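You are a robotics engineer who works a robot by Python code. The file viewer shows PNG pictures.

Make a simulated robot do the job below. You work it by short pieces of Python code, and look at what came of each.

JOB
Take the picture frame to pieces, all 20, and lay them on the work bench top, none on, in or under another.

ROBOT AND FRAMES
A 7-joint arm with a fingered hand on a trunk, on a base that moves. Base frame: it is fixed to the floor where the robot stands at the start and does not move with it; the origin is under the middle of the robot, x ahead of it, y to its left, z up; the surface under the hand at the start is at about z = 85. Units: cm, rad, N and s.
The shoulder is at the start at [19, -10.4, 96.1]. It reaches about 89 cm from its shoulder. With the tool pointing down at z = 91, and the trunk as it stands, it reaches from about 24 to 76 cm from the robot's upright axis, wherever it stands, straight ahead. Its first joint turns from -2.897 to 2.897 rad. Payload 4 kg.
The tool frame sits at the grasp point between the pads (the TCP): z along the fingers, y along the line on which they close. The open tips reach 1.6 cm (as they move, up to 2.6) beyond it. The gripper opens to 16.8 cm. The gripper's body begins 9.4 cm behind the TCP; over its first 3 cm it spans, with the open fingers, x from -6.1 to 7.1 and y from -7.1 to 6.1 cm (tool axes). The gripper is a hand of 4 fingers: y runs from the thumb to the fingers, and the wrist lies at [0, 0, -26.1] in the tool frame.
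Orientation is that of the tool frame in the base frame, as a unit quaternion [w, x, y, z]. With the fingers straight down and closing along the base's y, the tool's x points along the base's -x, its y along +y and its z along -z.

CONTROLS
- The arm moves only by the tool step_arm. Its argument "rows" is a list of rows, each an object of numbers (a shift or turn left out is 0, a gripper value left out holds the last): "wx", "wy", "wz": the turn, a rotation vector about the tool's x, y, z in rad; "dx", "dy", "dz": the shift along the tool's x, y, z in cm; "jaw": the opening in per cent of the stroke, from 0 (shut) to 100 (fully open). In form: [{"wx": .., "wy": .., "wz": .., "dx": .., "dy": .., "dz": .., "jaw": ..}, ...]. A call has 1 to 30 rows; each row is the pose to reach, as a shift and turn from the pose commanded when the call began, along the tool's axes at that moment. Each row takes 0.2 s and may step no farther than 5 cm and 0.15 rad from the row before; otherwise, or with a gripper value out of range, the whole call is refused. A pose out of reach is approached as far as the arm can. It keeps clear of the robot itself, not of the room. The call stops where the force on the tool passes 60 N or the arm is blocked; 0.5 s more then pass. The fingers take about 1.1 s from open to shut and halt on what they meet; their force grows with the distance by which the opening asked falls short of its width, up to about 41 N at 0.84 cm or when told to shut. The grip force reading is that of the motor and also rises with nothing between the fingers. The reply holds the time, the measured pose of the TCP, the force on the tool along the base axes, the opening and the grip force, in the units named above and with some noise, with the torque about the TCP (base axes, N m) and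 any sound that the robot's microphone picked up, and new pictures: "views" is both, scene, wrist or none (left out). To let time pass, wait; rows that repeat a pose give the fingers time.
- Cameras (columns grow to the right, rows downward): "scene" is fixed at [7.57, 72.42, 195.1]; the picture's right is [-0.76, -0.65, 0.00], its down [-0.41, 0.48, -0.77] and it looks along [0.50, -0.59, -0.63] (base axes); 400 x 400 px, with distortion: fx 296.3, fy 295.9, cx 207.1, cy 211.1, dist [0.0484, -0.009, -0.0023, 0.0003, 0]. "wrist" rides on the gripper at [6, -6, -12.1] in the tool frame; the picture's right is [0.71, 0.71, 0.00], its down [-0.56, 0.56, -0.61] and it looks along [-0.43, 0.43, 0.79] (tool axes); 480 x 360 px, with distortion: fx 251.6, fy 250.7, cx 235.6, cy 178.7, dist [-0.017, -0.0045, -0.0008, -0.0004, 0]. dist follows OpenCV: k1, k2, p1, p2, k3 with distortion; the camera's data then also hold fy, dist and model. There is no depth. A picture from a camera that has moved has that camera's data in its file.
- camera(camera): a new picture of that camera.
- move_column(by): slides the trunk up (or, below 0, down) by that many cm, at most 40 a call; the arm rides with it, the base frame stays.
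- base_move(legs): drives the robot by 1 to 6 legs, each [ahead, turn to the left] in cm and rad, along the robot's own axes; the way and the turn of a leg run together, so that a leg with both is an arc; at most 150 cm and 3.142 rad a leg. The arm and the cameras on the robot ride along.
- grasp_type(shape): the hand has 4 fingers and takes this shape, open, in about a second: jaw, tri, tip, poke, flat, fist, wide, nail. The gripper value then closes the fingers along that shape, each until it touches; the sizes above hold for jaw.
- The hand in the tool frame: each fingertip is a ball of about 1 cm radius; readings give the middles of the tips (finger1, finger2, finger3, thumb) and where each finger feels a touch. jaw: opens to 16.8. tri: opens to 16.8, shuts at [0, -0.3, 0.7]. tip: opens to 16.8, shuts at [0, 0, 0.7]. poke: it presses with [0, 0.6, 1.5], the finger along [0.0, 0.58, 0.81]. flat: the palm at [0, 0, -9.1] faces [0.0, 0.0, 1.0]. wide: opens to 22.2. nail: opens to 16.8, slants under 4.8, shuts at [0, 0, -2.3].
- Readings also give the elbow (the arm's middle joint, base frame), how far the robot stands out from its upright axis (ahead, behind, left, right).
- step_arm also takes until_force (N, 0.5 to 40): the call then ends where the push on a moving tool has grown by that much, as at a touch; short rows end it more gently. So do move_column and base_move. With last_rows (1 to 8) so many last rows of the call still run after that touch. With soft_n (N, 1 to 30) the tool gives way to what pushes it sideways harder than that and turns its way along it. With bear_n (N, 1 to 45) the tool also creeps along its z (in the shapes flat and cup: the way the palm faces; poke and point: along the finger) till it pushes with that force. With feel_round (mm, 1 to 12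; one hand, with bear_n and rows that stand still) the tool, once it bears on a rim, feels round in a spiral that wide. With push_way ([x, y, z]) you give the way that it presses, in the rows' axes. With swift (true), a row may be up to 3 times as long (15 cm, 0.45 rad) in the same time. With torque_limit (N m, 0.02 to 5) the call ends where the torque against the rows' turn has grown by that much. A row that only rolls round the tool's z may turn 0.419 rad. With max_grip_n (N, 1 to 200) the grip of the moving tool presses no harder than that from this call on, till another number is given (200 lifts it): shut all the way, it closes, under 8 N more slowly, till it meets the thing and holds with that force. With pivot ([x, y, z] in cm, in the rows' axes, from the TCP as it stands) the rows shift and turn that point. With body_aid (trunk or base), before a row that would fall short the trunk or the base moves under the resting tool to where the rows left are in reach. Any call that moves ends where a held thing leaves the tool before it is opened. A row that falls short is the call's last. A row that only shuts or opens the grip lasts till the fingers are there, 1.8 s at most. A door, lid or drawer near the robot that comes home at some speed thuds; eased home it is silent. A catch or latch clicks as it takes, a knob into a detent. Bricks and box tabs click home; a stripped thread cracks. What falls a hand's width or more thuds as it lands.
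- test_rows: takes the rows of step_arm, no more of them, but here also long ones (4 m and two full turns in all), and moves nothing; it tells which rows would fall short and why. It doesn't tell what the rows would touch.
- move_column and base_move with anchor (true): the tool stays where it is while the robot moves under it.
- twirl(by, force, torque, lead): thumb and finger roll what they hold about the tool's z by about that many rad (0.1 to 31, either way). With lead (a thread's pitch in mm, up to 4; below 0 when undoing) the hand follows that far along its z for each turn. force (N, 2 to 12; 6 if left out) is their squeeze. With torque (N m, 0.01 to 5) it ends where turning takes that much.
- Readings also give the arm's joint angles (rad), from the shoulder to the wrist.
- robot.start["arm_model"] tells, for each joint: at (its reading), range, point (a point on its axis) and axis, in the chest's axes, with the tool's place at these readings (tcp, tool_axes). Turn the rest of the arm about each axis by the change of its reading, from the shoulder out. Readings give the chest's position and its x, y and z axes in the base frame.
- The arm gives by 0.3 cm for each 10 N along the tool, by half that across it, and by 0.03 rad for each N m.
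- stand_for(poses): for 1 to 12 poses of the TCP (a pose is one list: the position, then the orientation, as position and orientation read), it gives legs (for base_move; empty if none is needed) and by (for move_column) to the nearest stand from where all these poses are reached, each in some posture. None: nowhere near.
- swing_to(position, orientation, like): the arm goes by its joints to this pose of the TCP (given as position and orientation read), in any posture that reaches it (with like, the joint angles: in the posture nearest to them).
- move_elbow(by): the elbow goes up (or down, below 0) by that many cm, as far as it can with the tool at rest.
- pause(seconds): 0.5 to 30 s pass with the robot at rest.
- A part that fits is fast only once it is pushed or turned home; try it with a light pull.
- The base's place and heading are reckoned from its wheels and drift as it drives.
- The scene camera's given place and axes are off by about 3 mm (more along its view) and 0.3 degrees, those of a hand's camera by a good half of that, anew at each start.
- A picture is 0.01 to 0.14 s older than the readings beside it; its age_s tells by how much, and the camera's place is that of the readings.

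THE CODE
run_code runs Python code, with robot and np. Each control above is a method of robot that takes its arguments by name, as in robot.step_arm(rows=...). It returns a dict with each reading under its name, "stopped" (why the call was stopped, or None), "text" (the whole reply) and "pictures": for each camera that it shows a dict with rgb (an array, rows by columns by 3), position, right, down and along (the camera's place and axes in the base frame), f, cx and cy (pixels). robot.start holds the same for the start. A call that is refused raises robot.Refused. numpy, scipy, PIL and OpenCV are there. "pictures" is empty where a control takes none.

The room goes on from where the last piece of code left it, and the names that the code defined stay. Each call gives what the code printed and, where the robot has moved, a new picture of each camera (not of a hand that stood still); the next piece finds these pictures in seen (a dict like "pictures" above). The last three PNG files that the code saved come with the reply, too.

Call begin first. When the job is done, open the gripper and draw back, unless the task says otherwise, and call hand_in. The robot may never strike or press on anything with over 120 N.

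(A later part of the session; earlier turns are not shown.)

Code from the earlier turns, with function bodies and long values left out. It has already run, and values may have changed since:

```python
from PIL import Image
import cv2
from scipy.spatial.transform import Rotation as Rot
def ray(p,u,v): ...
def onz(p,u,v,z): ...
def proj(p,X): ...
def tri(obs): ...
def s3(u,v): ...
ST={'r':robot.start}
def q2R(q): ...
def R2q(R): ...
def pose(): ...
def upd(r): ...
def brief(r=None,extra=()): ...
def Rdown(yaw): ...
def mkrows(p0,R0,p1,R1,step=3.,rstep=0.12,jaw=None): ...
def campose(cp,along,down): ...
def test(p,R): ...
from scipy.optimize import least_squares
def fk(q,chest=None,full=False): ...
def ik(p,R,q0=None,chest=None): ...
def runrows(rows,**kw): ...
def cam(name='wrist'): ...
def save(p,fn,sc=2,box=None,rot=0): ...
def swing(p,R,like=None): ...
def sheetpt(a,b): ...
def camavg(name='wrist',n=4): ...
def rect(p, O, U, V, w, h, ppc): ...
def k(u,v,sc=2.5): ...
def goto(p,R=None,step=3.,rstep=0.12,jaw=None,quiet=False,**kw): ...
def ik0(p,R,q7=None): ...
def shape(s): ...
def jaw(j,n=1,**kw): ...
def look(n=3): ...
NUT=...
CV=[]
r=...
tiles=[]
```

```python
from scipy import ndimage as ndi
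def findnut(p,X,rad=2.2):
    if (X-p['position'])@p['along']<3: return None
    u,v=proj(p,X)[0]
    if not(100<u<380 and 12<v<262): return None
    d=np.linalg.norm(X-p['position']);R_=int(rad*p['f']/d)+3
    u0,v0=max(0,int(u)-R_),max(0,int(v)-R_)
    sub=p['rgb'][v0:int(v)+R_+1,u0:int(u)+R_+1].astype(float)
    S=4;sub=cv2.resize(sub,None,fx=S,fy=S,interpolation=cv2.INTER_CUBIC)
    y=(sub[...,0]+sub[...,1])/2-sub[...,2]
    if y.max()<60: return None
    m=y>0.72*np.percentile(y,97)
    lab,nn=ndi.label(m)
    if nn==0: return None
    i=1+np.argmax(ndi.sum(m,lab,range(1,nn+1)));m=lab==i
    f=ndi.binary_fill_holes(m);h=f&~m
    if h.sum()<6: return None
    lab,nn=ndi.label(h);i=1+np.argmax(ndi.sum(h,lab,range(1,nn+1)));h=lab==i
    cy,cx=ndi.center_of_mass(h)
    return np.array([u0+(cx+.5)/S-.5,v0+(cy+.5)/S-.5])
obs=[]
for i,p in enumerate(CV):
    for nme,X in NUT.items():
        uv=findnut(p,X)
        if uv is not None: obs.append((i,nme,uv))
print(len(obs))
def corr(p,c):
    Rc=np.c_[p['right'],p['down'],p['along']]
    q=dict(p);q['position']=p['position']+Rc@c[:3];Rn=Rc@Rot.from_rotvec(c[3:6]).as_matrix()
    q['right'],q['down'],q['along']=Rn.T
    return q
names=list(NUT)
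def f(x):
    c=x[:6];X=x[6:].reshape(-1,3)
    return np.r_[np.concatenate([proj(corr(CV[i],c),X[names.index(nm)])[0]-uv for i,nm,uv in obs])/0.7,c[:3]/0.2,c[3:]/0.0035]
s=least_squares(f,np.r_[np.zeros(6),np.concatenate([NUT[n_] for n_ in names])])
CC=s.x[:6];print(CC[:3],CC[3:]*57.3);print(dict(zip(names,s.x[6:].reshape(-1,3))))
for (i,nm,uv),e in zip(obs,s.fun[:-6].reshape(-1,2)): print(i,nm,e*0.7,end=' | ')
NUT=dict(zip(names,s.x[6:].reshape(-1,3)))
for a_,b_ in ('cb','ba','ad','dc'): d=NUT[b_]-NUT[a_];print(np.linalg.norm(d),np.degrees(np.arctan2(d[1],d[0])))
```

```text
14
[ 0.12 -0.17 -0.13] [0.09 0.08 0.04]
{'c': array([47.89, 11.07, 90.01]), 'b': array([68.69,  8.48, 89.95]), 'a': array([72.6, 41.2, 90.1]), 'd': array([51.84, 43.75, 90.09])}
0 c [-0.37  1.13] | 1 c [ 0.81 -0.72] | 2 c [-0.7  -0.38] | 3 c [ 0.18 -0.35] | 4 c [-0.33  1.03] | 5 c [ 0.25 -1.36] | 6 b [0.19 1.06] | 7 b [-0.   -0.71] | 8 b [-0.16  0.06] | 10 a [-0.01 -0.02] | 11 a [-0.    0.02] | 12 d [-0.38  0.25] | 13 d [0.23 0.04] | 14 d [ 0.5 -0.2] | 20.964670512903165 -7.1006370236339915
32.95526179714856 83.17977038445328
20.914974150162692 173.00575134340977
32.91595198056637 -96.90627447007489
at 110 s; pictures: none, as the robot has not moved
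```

```python
_look=look
def look(n=3): return corr(_look(n),CC)
def meas(s=0.5):
    r=upd(robot.pause(seconds=s)); return r
def down(dist,force=3,step=0.25,**kw):
    n=int(np.ceil(dist/step))
    p0,R0=pose(); d=R0.T@np.array([0,0,-1.])
    rows=[dict(dx=float(d[0]*dist*(i+1)/n),dy=float(d[1]*dist*(i+1)/n),dz=float(d[2]*dist*(i+1)/n)) for i in range(n)]
    return runrows(rows,until_force=force,**kw)
def up(dist,step=0.8,**kw):
    n=int(np.ceil(abs(dist)/step))
    p0,R0=pose(); d=R0.T@np.array([0,0,1.])
    rows=[dict(dx=float(d[0]*dist*(i+1)/n),dy=float(d[1]*dist*(i+1)/n),dz=float(d[2]*dist*(i+1)/n)) for i in range(n)]
    return runrows(rows,**kw)
goto([55,-8,100],Rdown(0))
shape('tip');jaw(20)
goto([55,-8,88.5],Rdown(0))
r=down(3,3,0.15);print(r['text'])
r=meas();brief(r,['fingertips'])
up(3)
```

```text
t 113.2 pos [54.68, -7.93, 100.35] F [0.4, 0.0, 0.5] T [-0.03, -0.04, 0.01] w 16.73 gf 0.1 stop None
t 118.0 pos [54.92, -7.88, 88.41] F [0.2, 0.7, -0.4] T [-0.01, -0.04, -0.04] w 3.37 gf 0.1 stop None
t: 121.2
position: [55.18, -8.14, 86.67]
orientation: [-0.002, 0.0, 1.0, -0.001]
force: [0.7, -0.3, 1.3]
wrist_torque: [-0.03, -0.02, 0.0]
gripper_width: 3.38
grasp_force: 0.1
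shape: tip
fingertips: [[12.4, 0.01, -1.33], [-0.04, 2.63, 0.59], [-12.28, 0.0, -1.31], [-0.02, -2.65, 0.68]]
touch: [-, -, -, [-0.14, -2.64, 1.76]]
joint angles: [1.016, -0.784, 0.485, 1.918, 0.005, 0.742, -1.805]
elbow: [33.97, -3.24, 131.63]
joints allow a turn about the tool's z of: [5.061, -1.222]
trunk travel left (down, up): [-58.5, 0.5]
robot x, y, heading: [3.84, 14.88, 0.002]
stands out: [64.8, 26.2, 26.7, 31.2]
chest position: [4.12, 14.76, 109.99]
chest axes: [[1.0, 0.0007, 0.0], [-0.0007, 1.0, 0.0], [0.0, 0.0, 1.0]]
stopped in row 14: the force on the tool changed by as much as was asked; the commanded pose now lies on the row's line, as far along as the tool got
t 121.8 pos [55.11, -8.11, 86.81] F [0.3, -0.1, 0.9] T [0.0, 0.0, -0.03] w 3.38 gf 0.0 stop None ('fingertips', [[12.4, 0.01, -1.33], [-0.04, 2.63, 0.59], [-12.28, 0.0, -1.31], [-0.02, -2.65, 0.68]])
at 123 s; pictures: scene, wrist
```

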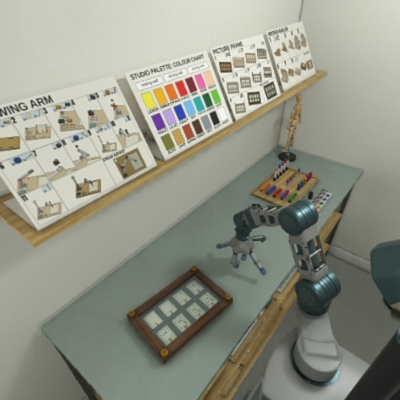

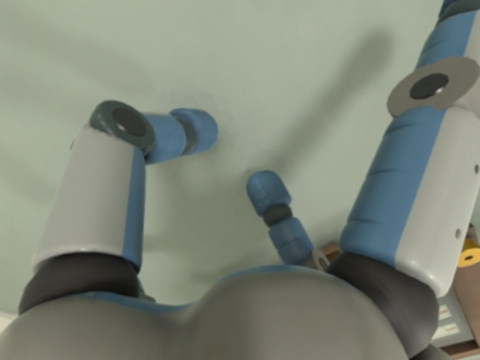

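```python
shape('nail');jaw(20,2)
goto([55,-8,86.5],Rdown(0))
r=down(4,3,0.15);brief(r,['fingertips','touch'])
r=runrows([dict(dz=0)]*6,bear_n=3);brief(r,['fingertips','touch'])
save(cam(),'nl.png',2)
r=runrows([dict(dz=0)]*6,bear_n=6);brief(r,['fingertips','touch'])
print(robot.camera(camera='wrist')['text'])
up(4)
```

```text
t 127.4 pos [54.92, -7.9, 86.41] F [-0.3, -0.3, -0.4] T [0.04, -0.04, 0.0] w 3.39 gf 0.1 stop None
t 131.1 pos [54.96, -7.91, 84.47] F [0.7, 0.7, 1.6] T [0.0, 0.04, 0.0] w 3.39 gf 0.1 stop stopped in row 16: the force on the tool changed by as much as was asked; the commanded pose now lies on the row's line, as far along as the tool got ('fingertips', [[12.56, 0.02, -1.23], [0.03, 2.61, -2.41], [-12.47, -0.01, -1.3], [0.02, -2.59, -2.36]]) ('touch', [[12.49, -0.05, -0.48], None, [-12.59, 0.05, -0.5], None])
t 132.8 pos [54.99, -8.0, 84.42] F [0.8, 0.3, 1.8] T [-0.01, 0.04, 0.01] w 3.39 gf 0.0 stop None ('fingertips', [[12.39, 0.01, -1.29], [0.03, 2.61, -2.41], [-12.6, -0.03, -1.42], [0.02, -2.59, -2.36]]) ('touch', [[12.41, -0.01, -0.51], None, [-12.51, 0.0, -0.45], None])
t 134.5 pos [54.97, -7.93, 84.35] F [-0.3, -0.7, 4.8] T [-0.01, 0.18, 0.02] w 3.39 gf 0.1 stop None ('fingertips', [[12.49, 0.0, -1.43], [0.03, 2.61, -2.41], [-12.61, -0.03, -1.55], [0.02, -2.59, -2.36]]) ('touch', [[12.51, -0.05, -0.83], None, [-12.6, -0.02, -0.74], None])
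taken
at 136 s; pictures: scene, wrist, nl.png
```

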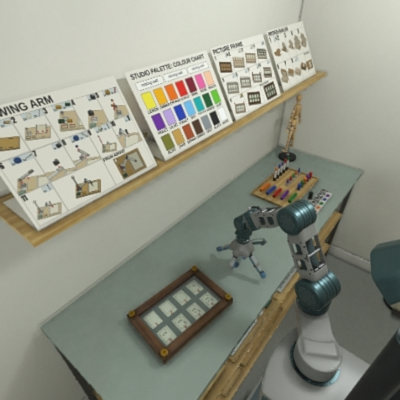

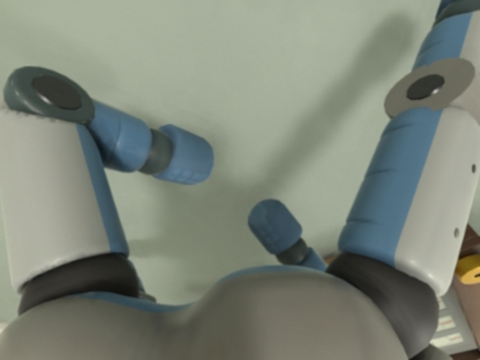

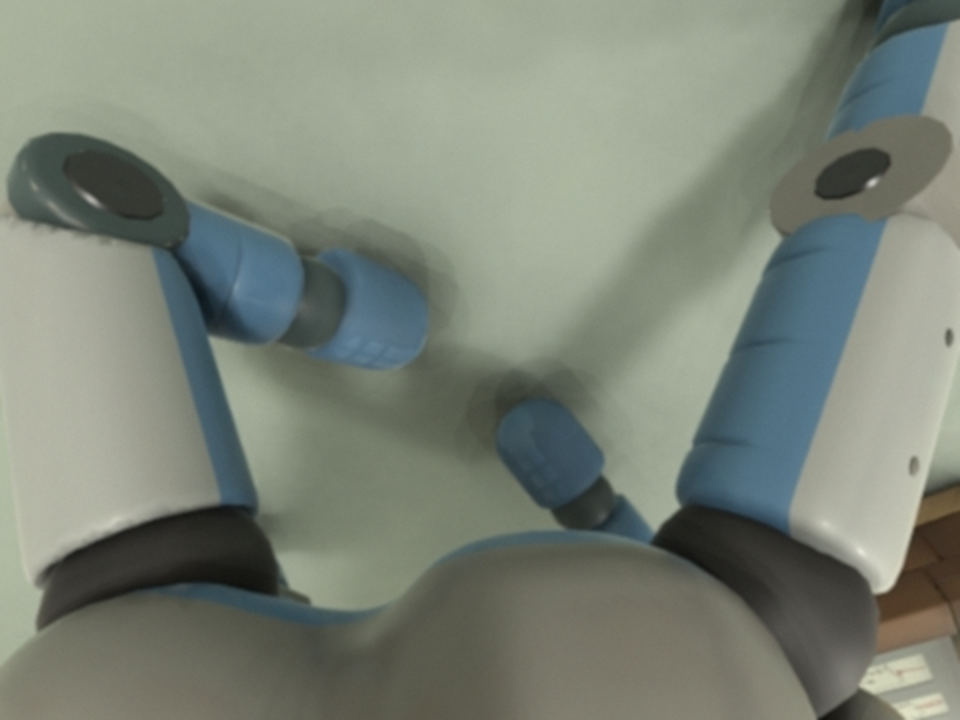

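```python
def avgpose(n=4):
    P=[];Q=[]
    for i in range(n):
        r=runrows([dict(dz=0.)]);P.append(r['position']);Q.append(q2R(r['orientation']))
    R=Rot.from_matrix(np.array(Q)).mean().as_matrix();p=np.mean(P,0)
    ST['r']=dict(r);ST['r']['position']=[round(float(x),3) for x in p];ST['r']['orientation']=R2q(R)
    return p,R
def fine(p,R=None,tol=0.07,its=3,**kw):
    for i in range(its):
        p0,R0=avgpose()
        if R is None: R=R0
        if np.linalg.norm(p0-np.array(p))<tol and np.linalg.norm(Rot.from_matrix(R0.T@R).as_rotvec())<0.008: break
        r=goto(p,R,quiet=True,**kw)
        if r['stopped']: break
    else: p0,R0=avgpose()
    return p0
FY=np.radians(-7.0)
goto([55,-6,96]);shape('tip');jaw(22,2)
X=NUT['c']
goto([X[0],X[1],94],Rdown(FY)); print(fine([X[0],X[1],92.3],Rdown(FY)))
P1=look(); print(findnut(P1,X),proj(P1,X)); save(P1,'p1.png',2)
r=down(2.6,2,0.13);brief(r,['fingertips','touch']);print(avgpose()[0])
```

```text
t 137.0 pos [54.88, -5.96, 95.86] F [-0.5, -0.3, 0.1] T [-0.01, -0.01, 0.0] w 3.39 gf 0.1 stop None
t 142.3 pos [48.17, 11.18, 94.16] F [0.1, -0.3, 0.4] T [0.0, 0.0, 0.04] w 3.64 gf 0.0 stop None
[47.77 10.96 92.35]
[232.57 151.59] [[232.68 150.23]]
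t 153.0 pos [47.83, 11.41, 90.37] F [-0.8, 4.9, 12.4] T [0.14, 0.03, 0.05] w 3.98 gf 0.1 stop None ('fingertips', [[12.45, 0.06, -1.18], [0.0, 2.83, 0.52], [-12.41, 0.01, -1.33], [0.05, -2.81, 0.78]]) ('touch', None)
[47.85 11.4  90.37]
at 155 s; pictures: scene, wrist, p1.png
```

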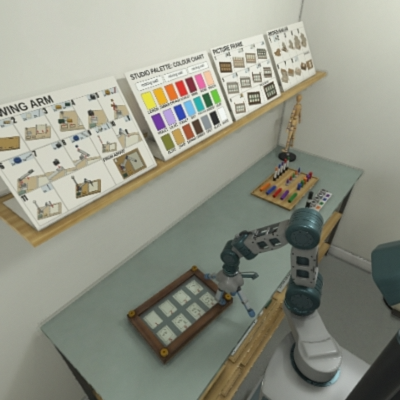

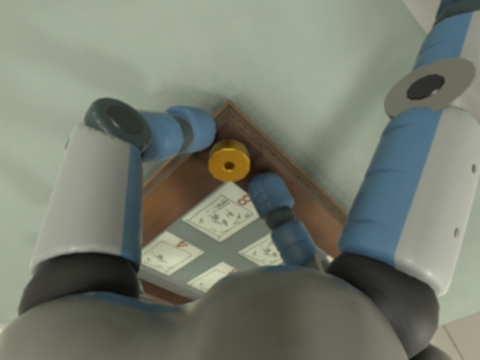

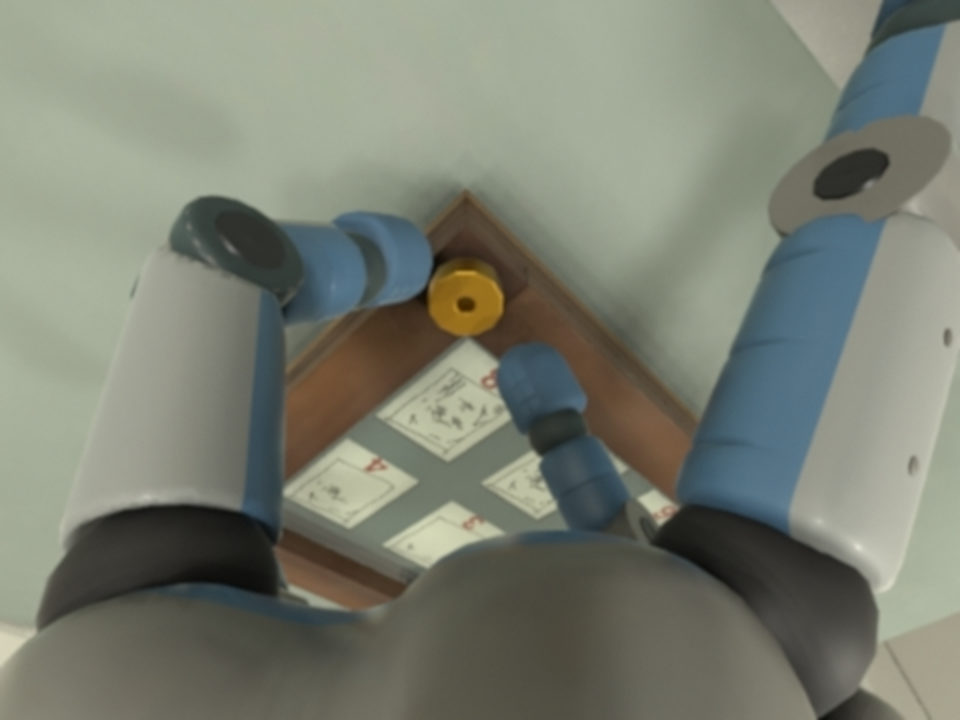

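```python
print(r['text'])
r=meas();print(r['text'])
for i in range(5):
    up(0.2);r=meas();brief(r,['touch','fingertips'])
```

```text
t: 153.0
position: [47.83, 11.41, 90.37]
orientation: [0.001, 0.058, 0.998, 0.008]
force: [-0.8, 4.9, 12.4]
wrist_torque: [0.14, 0.03, 0.05]
gripper_width: 3.98
grasp_force: 0.1
shape: tip
fingertips: [[12.45, 0.06, -1.18], [0.0, 2.83, 0.52], [-12.41, 0.01, -1.33], [0.05, -2.81, 0.78]]
joint angles: [0.74, -1.016, 0.066, 2.374, -0.019, 0.696, -1.168]
elbow: [27.85, 4.93, 135.88]
joints allow a turn about the tool's z of: [4.363, -1.92]
trunk travel left (down, up): [-58.5, 0.5]
robot x, y, heading: [3.84, 14.88, 0.004]
stands out: [57.4, 26.2, 26.7, 26.7]
chest position: [4.08, 14.85, 109.98]
chest axes: [[1.0, 0.001, 0.0011], [-0.001, 1.0, -0.0004], [-0.0011, 0.0004, 1.0]]
t: 158.7
position: [47.84, 11.4, 90.38]
orientation: [0.0, 0.058, 0.998, 0.008]
force: [-3.0, 3.7, 21.7]
mean force: [-0.63, 4.67, 17.82]
wrist_torque: [0.91, -0.05, 0.08]
gripper_width: 3.98
grasp_force: 0.0
shape: tip
fingertips: [[12.45, 0.06, -1.18], [0.0, 2.83, 0.52], [-12.41, 0.01, -1.33], [0.05, -2.81, 0.78]]
joint angles: [0.74, -1.014, 0.066, 2.374, -0.021, 0.696, -1.168]
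elbow: [27.49, 5.08, 136.14]
trunk travel left (down, up): [-58.5, 0.5]
robot x, y, heading: [3.84, 14.88, 0.002]
stands out: [57.5, 26.2, 26.7, 26.7]
chest position: [4.09, 14.85, 109.97]
chest axes: [[1.0, 0.0008, 0.001], [-0.0008, 1.0, -0.0004], [-0.001, 0.0004, 1.0]]
t 160.3 pos [47.77, 11.39, 90.32] F [0.3, 4.2, 9.3] T [0.08, 0.02, 0.05] w 3.92 gf 0.0 stop None ('touch', None) ('fingertips', [[12.45, 0.06, -1.18], [0.08, 2.73, 0.61], [-12.41, 0.01, -1.33], [0.05, -2.81, 0.78]])
t 161.7 pos [47.71, 11.26, 90.44] F [0.3, 3.2, 9.5] T [0.35, -0.05, 0.02] w 3.85 gf 0.1 stop None ('touch', [None, [-0.02, 2.89, 1.68], None, None]) ('fingertips', [[12.45, 0.06, -1.18], [0.08, 2.73, 0.61], [-12.41, 0.01, -1.33], [0.05, -2.81, 0.78]])
t 163.3 pos [47.69, 11.26, 90.49] F [-0.5, 2.1, 9.5] T [0.36, -0.05, 0.03] w 3.76 gf 0.1 stop None ('touch', None) ('fingertips', [[12.45, 0.06, -1.18], [0.08, 2.73, 0.61], [-12.41, 0.01, -1.33], [0.05, -2.81, 0.78]])
t 164.8 pos [47.74, 11.22, 90.7] F [0.2, 1.7, 4.0] T [0.23, -0.05, 0.01] w 3.71 gf 0.1 stop None ('touch', None) ('fingertips', [[12.45, 0.06, -1.18], [0.03, 2.81, 0.67], [-12.41, 0.01, -1.33], [0.05, -2.81, 0.78]])
t 165.9 pos [47.84, 11.08, 90.7] F [0.9, -0.6, -0.7] T [0.0, 0.01, -0.02] w 3.68 gf 0.0 stop None ('touch', None) ('fingertips', [[12.45, 0.06, -1.18], [0.03, 2.81, 0.67], [-12.41, 0.01, -1.33], [0.05, -2.81, 0.78]])
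at 166 s; pictures: scene, wrist
```

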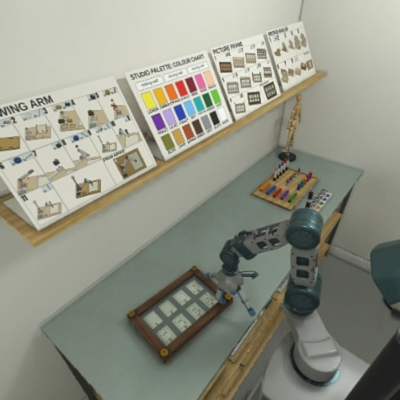

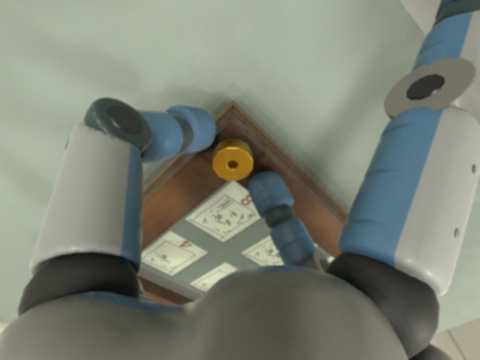

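```python
print(fine([X[0],X[1],90.8],Rdown(FY)))
r=upd(robot.twirl(by=-6.28,lead=-1.0,force=6));print(r['text'])
P2=look();save(P2,'p2.png',4,box=(140,80,340,240))
```

```text
[48.03 11.3  90.71]
t: 205.5
position: [47.84, 11.04, 90.85]
orientation: [-0.007, 0.058, 0.998, 0.001]
force: [-0.5, -0.4, 0.2]
mean force: [0.12, 0.07, -0.06]
wrist_torque: [-0.01, 0.0, -0.01]
gripper_width: 2.93
grasp_force: 0.1
shape: tip
fingertips: [[12.35, 0.01, -1.27], [0.07, 2.36, 0.62], [-12.37, 0.04, -1.15], [-0.04, -2.49, 0.66]]
joint angles: [0.607, -0.841, 0.002, 2.426, -0.003, 0.724, -1.218]
elbow: [27.33, 6.03, 136.25]
trunk travel left (down, up): [-58.5, 0.5]
robot x, y, heading: [3.84, 14.88, 0.002]
stands out: [57.5, 26.2, 26.7, 26.7]
chest position: [4.1, 14.75, 110.1]
chest axes: [[1.0, 0.0007, 0.0], [-0.0007, 1.0, 0.0], [0.0, 0.0, 1.0]]
fingers rolled: -6.283
strokes: 4
at 206 s; pictures: scene, wrist, p2.png
```

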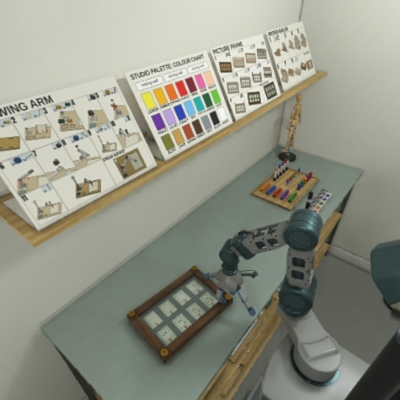

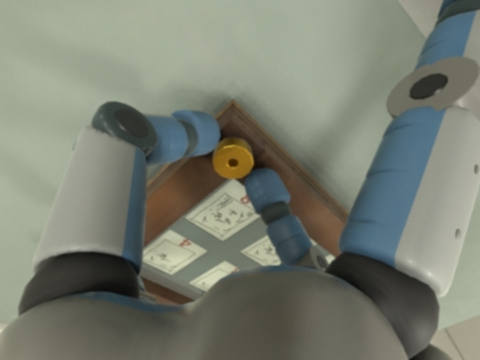

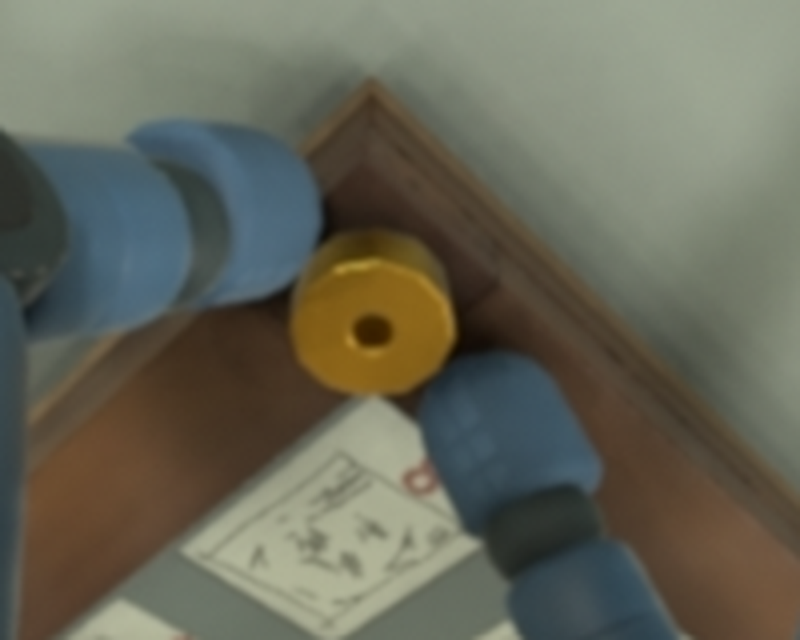

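```python
def nutz(P,X):
    uv=findnut(P,X)
    if uv is None: return None
    d=ray(P,*uv);o=P['position'];t=((X[:2]-o[:2])@d[:2])/(d[:2]@d[:2]);return o+t*d
print(nutz(P1,X),nutz(P2,X))
def tw(by,lead=-1.0,force=6,**kw):
    r=upd(robot.twirl(by=by,lead=lead,force=force,**kw))
    brief(r);print(r['text'].split('chest axes')[1].split('\n',1)[1]);return r
r=tw(-12.56)
P3=look();save(P3,'p3.png',4,box=(140,80,340,240));print(nutz(P3,X))
```

```text
[47.89 11.07 90.19] [47.81 11.16 90.12]
t 262.9 pos [47.98, 11.08, 91.04] F [0.8, 0.2, -1.0] T [0.0, -0.02, 0.01] w 3.24 gf 0.0 stop None
fingers rolled: -12.566
strokes: 5
[47.83 11.14 90.32]
at 263 s; pictures: scene, wrist, p3.png
```

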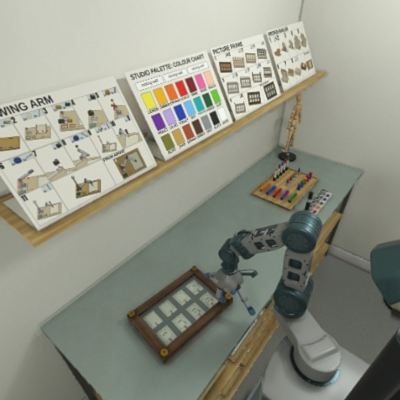

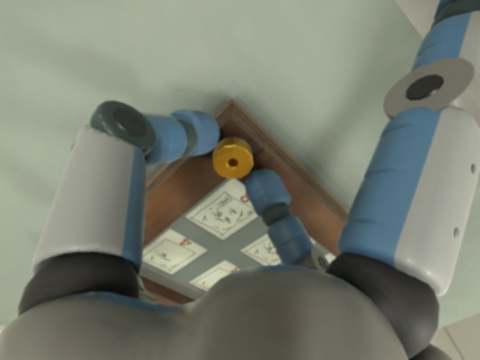

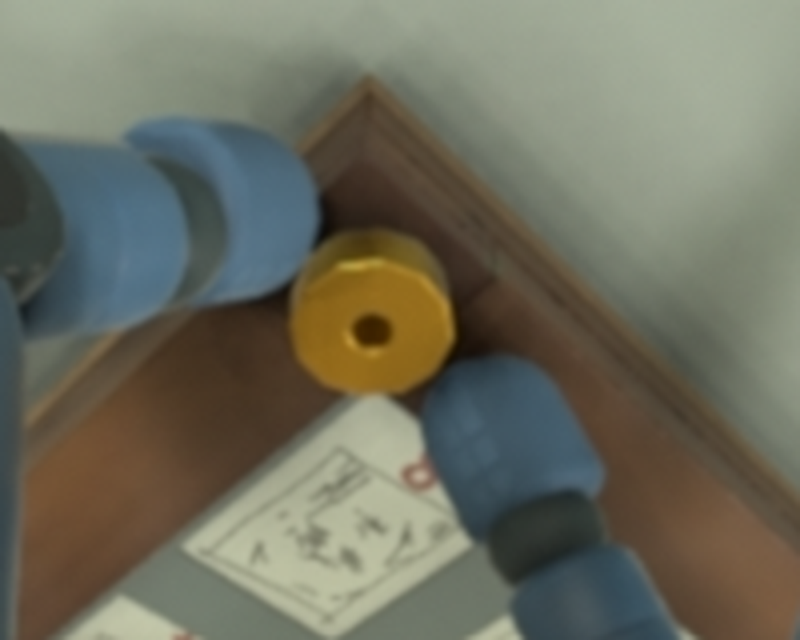

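```python
r=tw(-25)
P3=look();save(P3,'p3.png',4,box=(140,80,340,240));print(nutz(P3,X))
```

```text
t 307.3 pos [47.85, 11.11, 91.75] F [-0.2, 0.3, 0.0] T [-0.02, 0.0, 0.0] w 2.41 gf 6.0 stop it has come off its thread and is still held
fingers rolled: -10.821
strokes: 4
stopped: it has come off its thread and is still held
[47.91 11.09 90.91]
at 307 s; pictures: scene, wrist, p3.png
```

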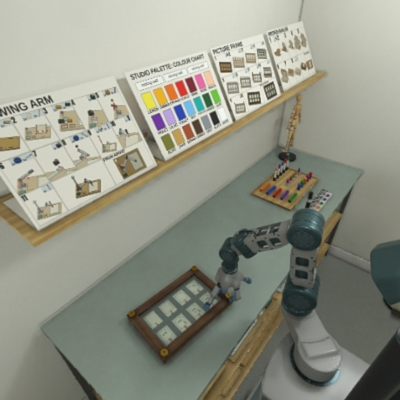

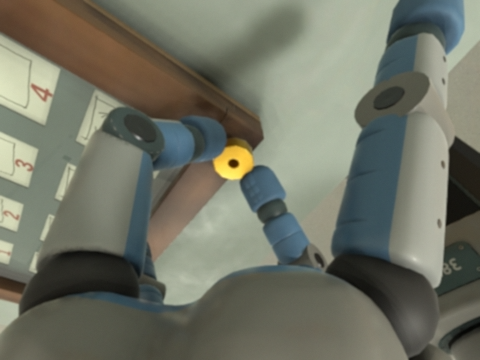

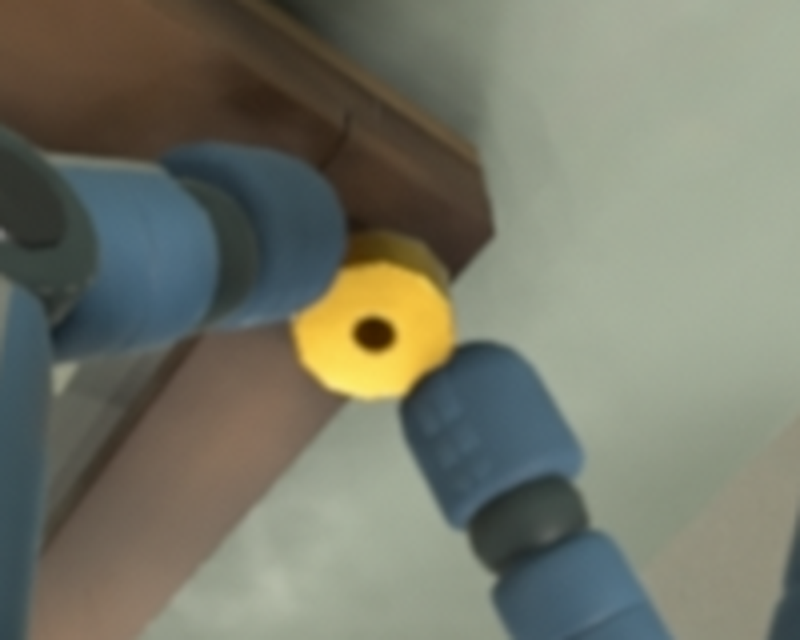

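```python
def yawof(R=None):
    R=pose()[1] if R is None else R
    return np.arctan2(-R[0,1],R[1,1])
def placenut(xy,yaw=0.0):
    up(2.4,0.8)
    goto(pose()[0]*[1,1,0]+[0,0,96],quiet=True)
    goto([xy[0],xy[1],96],Rdown(yaw),step=2.5,quiet=True)
    r=goto([xy[0],xy[1],88.0],Rdown(yaw),step=1.5)
    r=down(1.2,2.5,0.3);brief(r,['touch'])
    return r
print(yawof())
placenut((41,61.5),0.6)
save(look(),'p3.png',4,box=(140,80,340,240))
```

```text
1.2913495147654703
t 315.5 pos [40.93, 61.39, 87.69] F [-0.6, -0.3, -0.9] T [0.01, -0.01, 0.0] w 2.53 gf 40.8 stop None
t 316.6 pos [40.95, 61.52, 86.76] F [-1.0, 0.0, 1.3] T [0.02, 0.03, 0.01] w 2.53 gf 40.9 stop None ('touch', [None, [0.03, 1.22, 0.58], None, [-0.03, -1.18, 0.36]])
at 317 s; pictures: scene, wrist, p3.png
```

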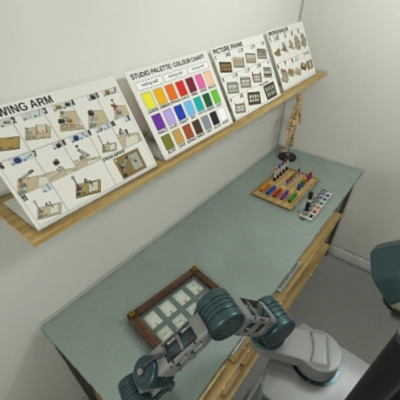

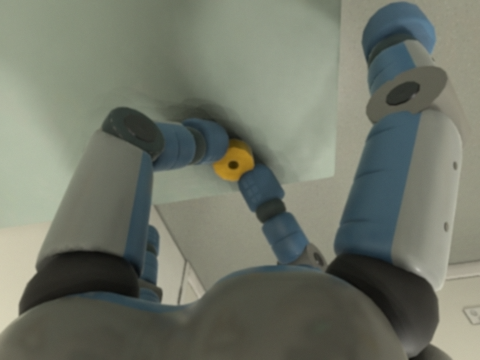

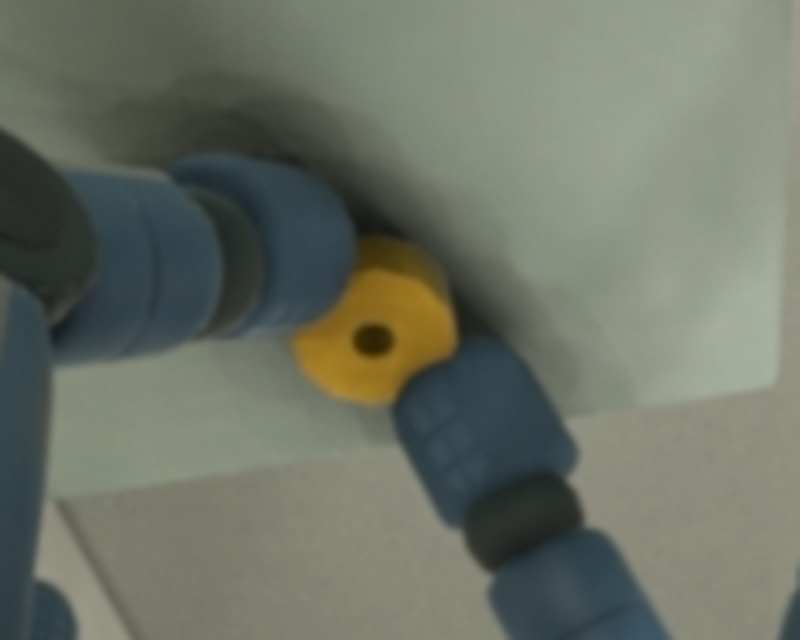

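```python
jaw(22,3,max_grip_n=8);up(7,1.5)
Pn=look(1)
def undo(nm,yaw):
    X=NUT[nm]
    goto([X[0],X[1],95],Rdown(yaw),quiet=True)
    goto([X[0],X[1],92.3],Rdown(yaw),quiet=True)
    P=look(4);uv=findnut(P,X);Y=onz(P,*uv,90.05)
    p0,R0=avgpose(3)
    print('nut seen',Y,'model',X,'tcp',p0)
    T=np.array([(X[0]+Y[0])/2,(X[1]+Y[1])/2,90.85])
    goto(T,Rdown(yaw),step=0.5,quiet=True)
    print(avgpose(3)[0]);brief()
    for i in range(3):
        r=tw(-31)
        if r['stopped']: break
    return r
r=undo('d',0.6)
save(look(),'p3.png',4,box=(140,80,340,240));save(Pn,'pn.png',1.5)
```

```text
nut seen [51.87 43.74 90.05] model [51.84 43.75 90.09] tcp [51.86 43.8  92.21]
[51.9  43.79 90.8 ]
t 325.1 pos [51.9, 43.793, 90.8] F [0.0, 0.0, 0.7] T [0.02, 0.02, 0.05] w 3.78 gf 0.2 stop None
t 396.5 pos [51.98, 43.71, 90.95] F [0.2, -0.3, 0.1] T [0.01, 0.02, -0.01] w 3.04 gf 0.0 stop None
fingers rolled: -17.104
strokes: 6
t 439.5 pos [51.93, 43.85, 91.57] F [0.3, -0.2, -0.6] T [0.03, 0.05, 0.02] w 2.04 gf 5.7 stop it has come off its thread and is still held
fingers rolled: -9.425
strokes: 4
stopped: it has come off its thread and is still held
at 440 s; pictures: scene, wrist, p3.png, pn.png
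```

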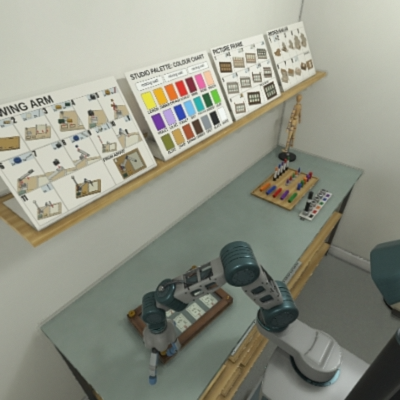

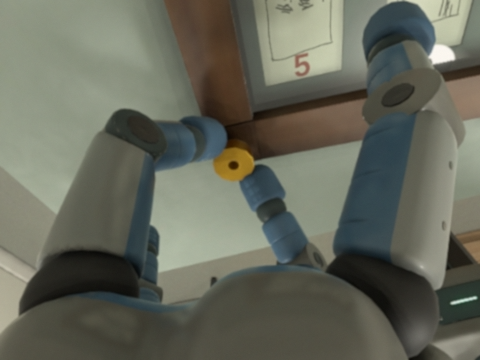

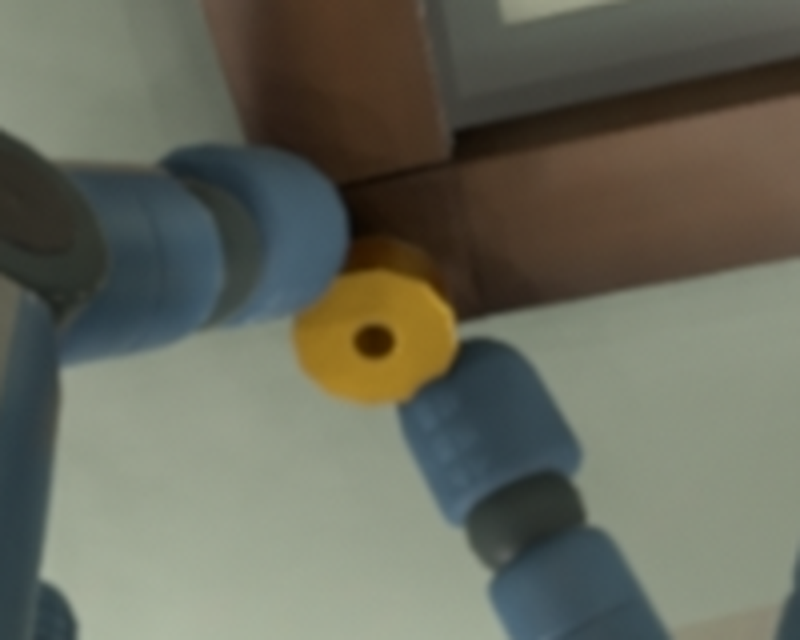

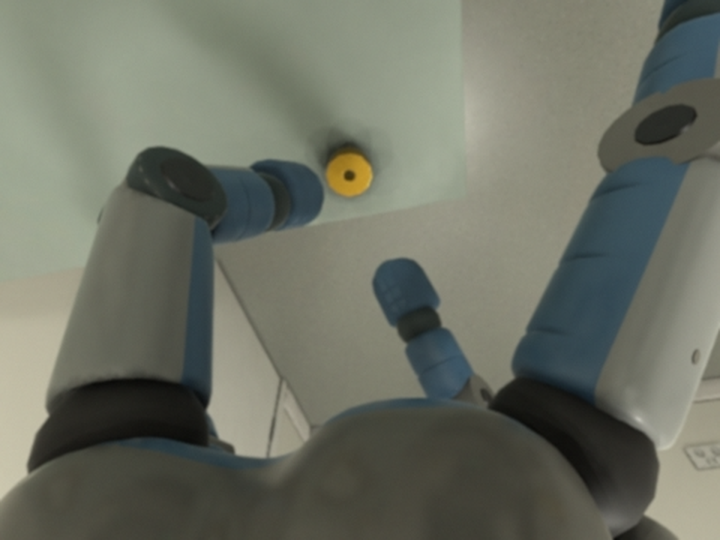

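```python
print(yawof())
placenut((45.5,61.5),0.2)
jaw(22,3);up(8,1.5)
Pn=look(1)
r=undo('a',0.0)
save(look(),'p3.png',4,box=(140,80,340,240));save(Pn,'pn.png',1.5)
```

```text
2.0198739055777777
t 446.4 pos [45.43, 61.25, 88.08] F [-0.5, -0.6, -0.4] T [0.01, 0.0, -0.02] w 1.92 gf 8.1 stop None
t 448.1 pos [45.58, 61.46, 86.77] F [-0.1, -0.4, 1.0] T [-0.07, -0.01, 0.02] w 1.92 gf 7.8 stop stopped in row 4: the force on the tool changed by as much as was asked; the commanded pose now lies on the row's line, as far along as the tool got ('touch', [None, [0.1, 1.13, 0.69], None, [-0.09, -1.33, 0.73]])
nut seen [72.6  41.21 90.05] model [72.6 41.2 90.1] tcp [72.62 41.18 92.28]
[72.71 41.35 90.88]
t 457.8 pos [72.71, 41.35, 90.883] F [-0.3, 0.2, -0.5] T [0.01, -0.01, 0.02] w 3.66 gf 0.1 stop None
t 530.0 pos [72.64, 41.19, 90.91] F [-0.6, 0.9, -0.5] T [0.02, 0.01, 0.01] w 2.85 gf 0.1 stop None
fingers rolled: -17.279
strokes: 7
t 586.6 pos [72.7, 41.2, 91.64] F [-0.7, -0.5, -1.4] T [-0.01, -0.03, 0.03] w 1.96 gf 5.7 stop it has come off its thread and is still held
fingers rolled: -13.265
strokes: 5
stopped: it has come off its thread and is still held
at 587 s; pictures: scene, wrist, p3.png, pn.png
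```

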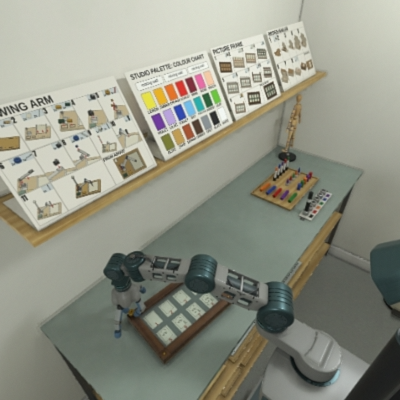

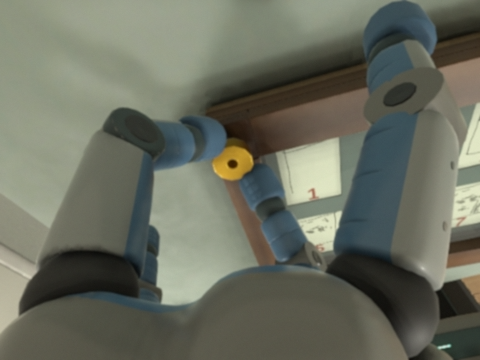

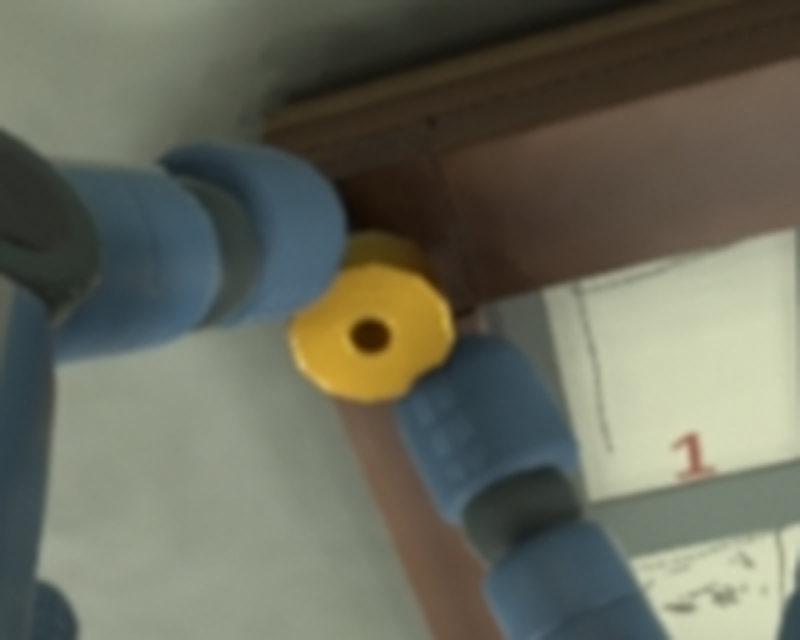

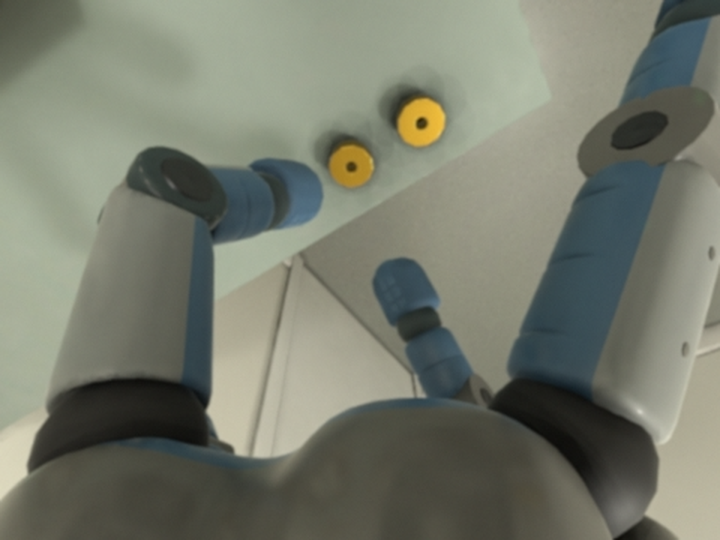

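```python
placenut((50,61.5),0.2)
jaw(22,3);up(9,1.5)
Pn=look(1)
r=undo('b',-0.6)
save(look(),'p3.png',4,box=(140,80,340,240));save(Pn,'pn.png',1.5)
```

```text
t 593.2 pos [50.11, 61.64, 88.05] F [0.9, 0.7, -0.8] T [-0.02, 0.0, -0.01] w 1.82 gf 7.9 stop None
t 594.4 pos [50.01, 61.65, 86.88] F [-0.3, 0.0, 2.0] T [0.0, 0.05, 0.02] w 1.82 gf 7.8 stop None ('touch', [None, [0.19, 1.32, 0.91], None, [0.03, -1.27, 0.63]])
nut seen [68.7   8.54 90.05] model [68.69  8.48 89.95] tcp [68.67  8.59 92.21]
[68.74  8.59 91.01]
t 604.9 pos [68.74, 8.59, 91.007] F [-0.1, 0.3, 0.5] T [-0.01, 0.02, -0.03] w 3.75 gf 0.1 stop None
t 636.9 pos [68.62, 8.7, 92.29] F [0.2, -0.3, 3.5] T [-0.05, -0.03, 0.03] w 0.0 gf 6.1 stop the grip shut on nothing
fingers rolled: -8.029
strokes: 4
stopped: the grip shut on nothing
at 637 s; pictures: scene, wrist, p3.png, pn.png
```

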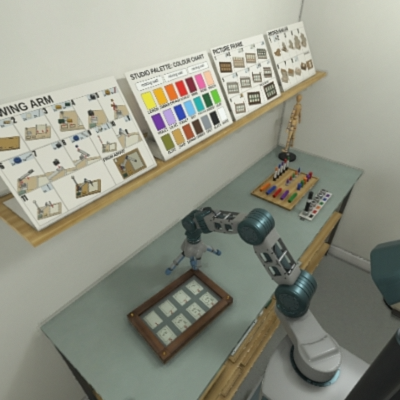

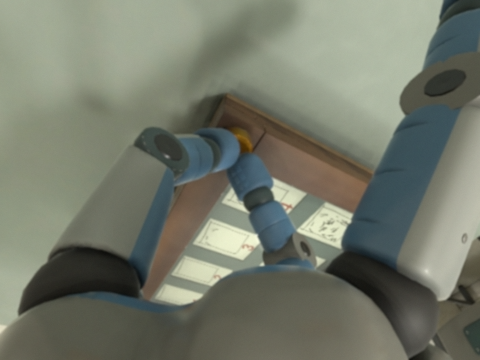

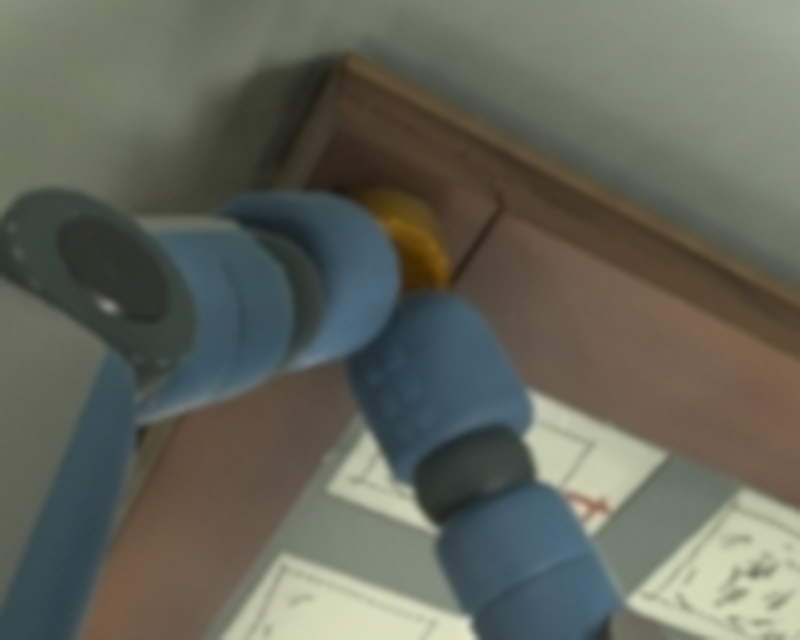

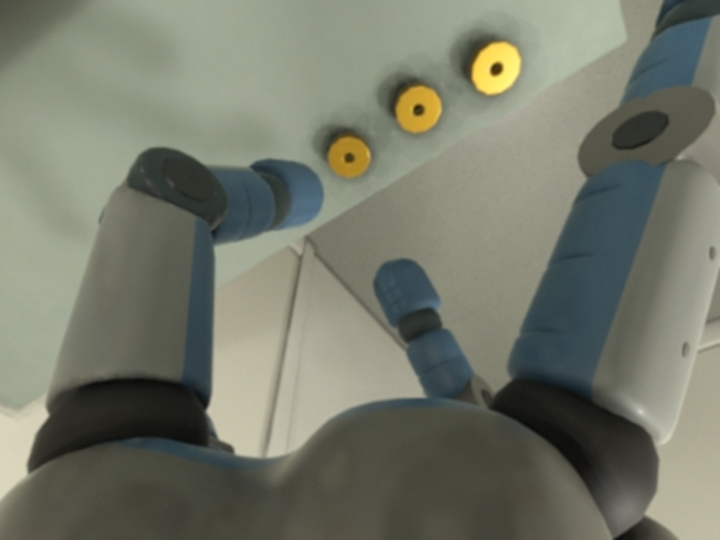

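```python
up(0.6);jaw(22,3)
X=NUT['b']
goto([X[0],X[1],92.3],Rdown(-0.6),quiet=True)
P=look(4);print(nutz(P,X),onz(P,*findnut(P,X),90.1))
goto([X[0],X[1],90.72],Rdown(-0.6),step=0.5,quiet=True);print(avgpose()[0]);brief(extra=['touch'])
```

```text
[68.66  8.64 90.03] [68.62  8.63 90.1 ]
[68.61  8.61 90.76]
t 644.7 pos [68.61, 8.605, 90.757] F [-0.1, 0.1, -0.6] T [0.02, 0.0, -0.01] w 3.77 gf 0.0 stop None ('touch', None)
at 645 s; pictures: scene, wrist
```

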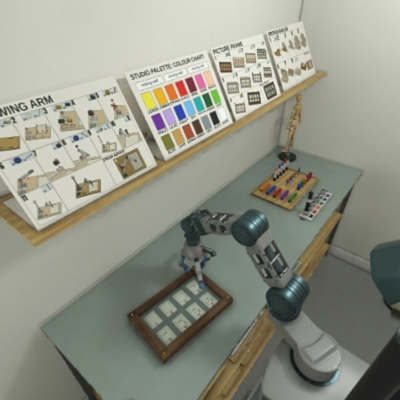

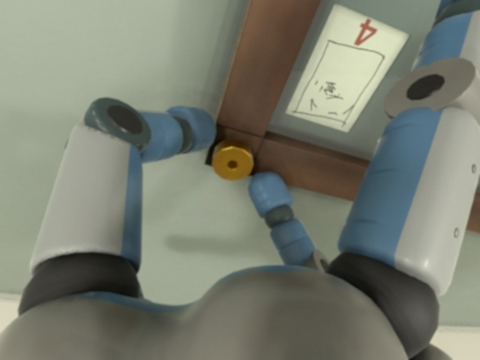

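```python
up(-0.1)
for i in range(3):
    r=tw(-31,lead=-0.9)
    if r['stopped']: break
```

```text
t 717.7 pos [68.65, 8.62, 90.91] F [-0.8, 1.2, 0.1] T [-0.01, -0.01, 0.01] w 2.96 gf 0.1 stop None
fingers rolled: -17.453
strokes: 7
t 734.8 pos [68.96, 8.54, 91.42] F [-0.7, -0.2, 0.0] T [0.03, -0.01, -0.01] w 1.86 gf 5.9 stop it has come off its thread and is still held
fingers rolled: -3.142
strokes: 2
stopped: it has come off its thread and is still held
at 735 s; pictures: scene, wrist
```

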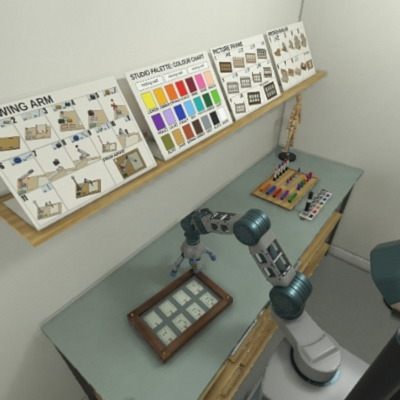

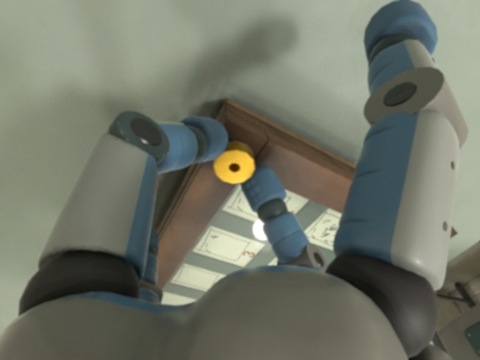

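```python
placenut((54.5,61.5),0.2)
jaw(22,3);up(9,1.5)
Pn=look(1)
jaw(100,2)
goto([50,14,106],Rdown(0.4));F1=look(4)
goto([47,10,96],Rdown(0.4));F2=look(4)
save(Pn,'pn.png',1.5);save(F1,'f1.png',3,box=(60,0,400,280));save(F2,'f2.png',4,box=(100,40,380,280))
```

```text
t 742.8 pos [54.61, 61.6, 88.08] F [0.5, 0.0, -0.5] T [0.04, -0.02, 0.02] w 1.85 gf 8.1 stop None
t 744.0 pos [54.5, 61.51, 86.97] F [-0.4, -0.6, 0.5] T [0.01, 0.02, 0.02] w 1.85 gf 8.1 stop None ('touch', [None, [0.0, 1.27, 0.8], None, [0.01, -1.11, 0.77]])
t 752.5 pos [49.93, 14.01, 105.83] F [0.2, 0.0, -0.9] T [0.01, 0.03, 0.01] w 16.66 gf 0.0 stop None
t 753.7 pos [47.06, 9.82, 96.1] F [0.1, -0.1, -1.2] T [0.01, -0.04, 0.03] w 16.67 gf 0.0 stop None
at 754 s; pictures: scene, wrist, pn.png, f1.png, f2.png
```

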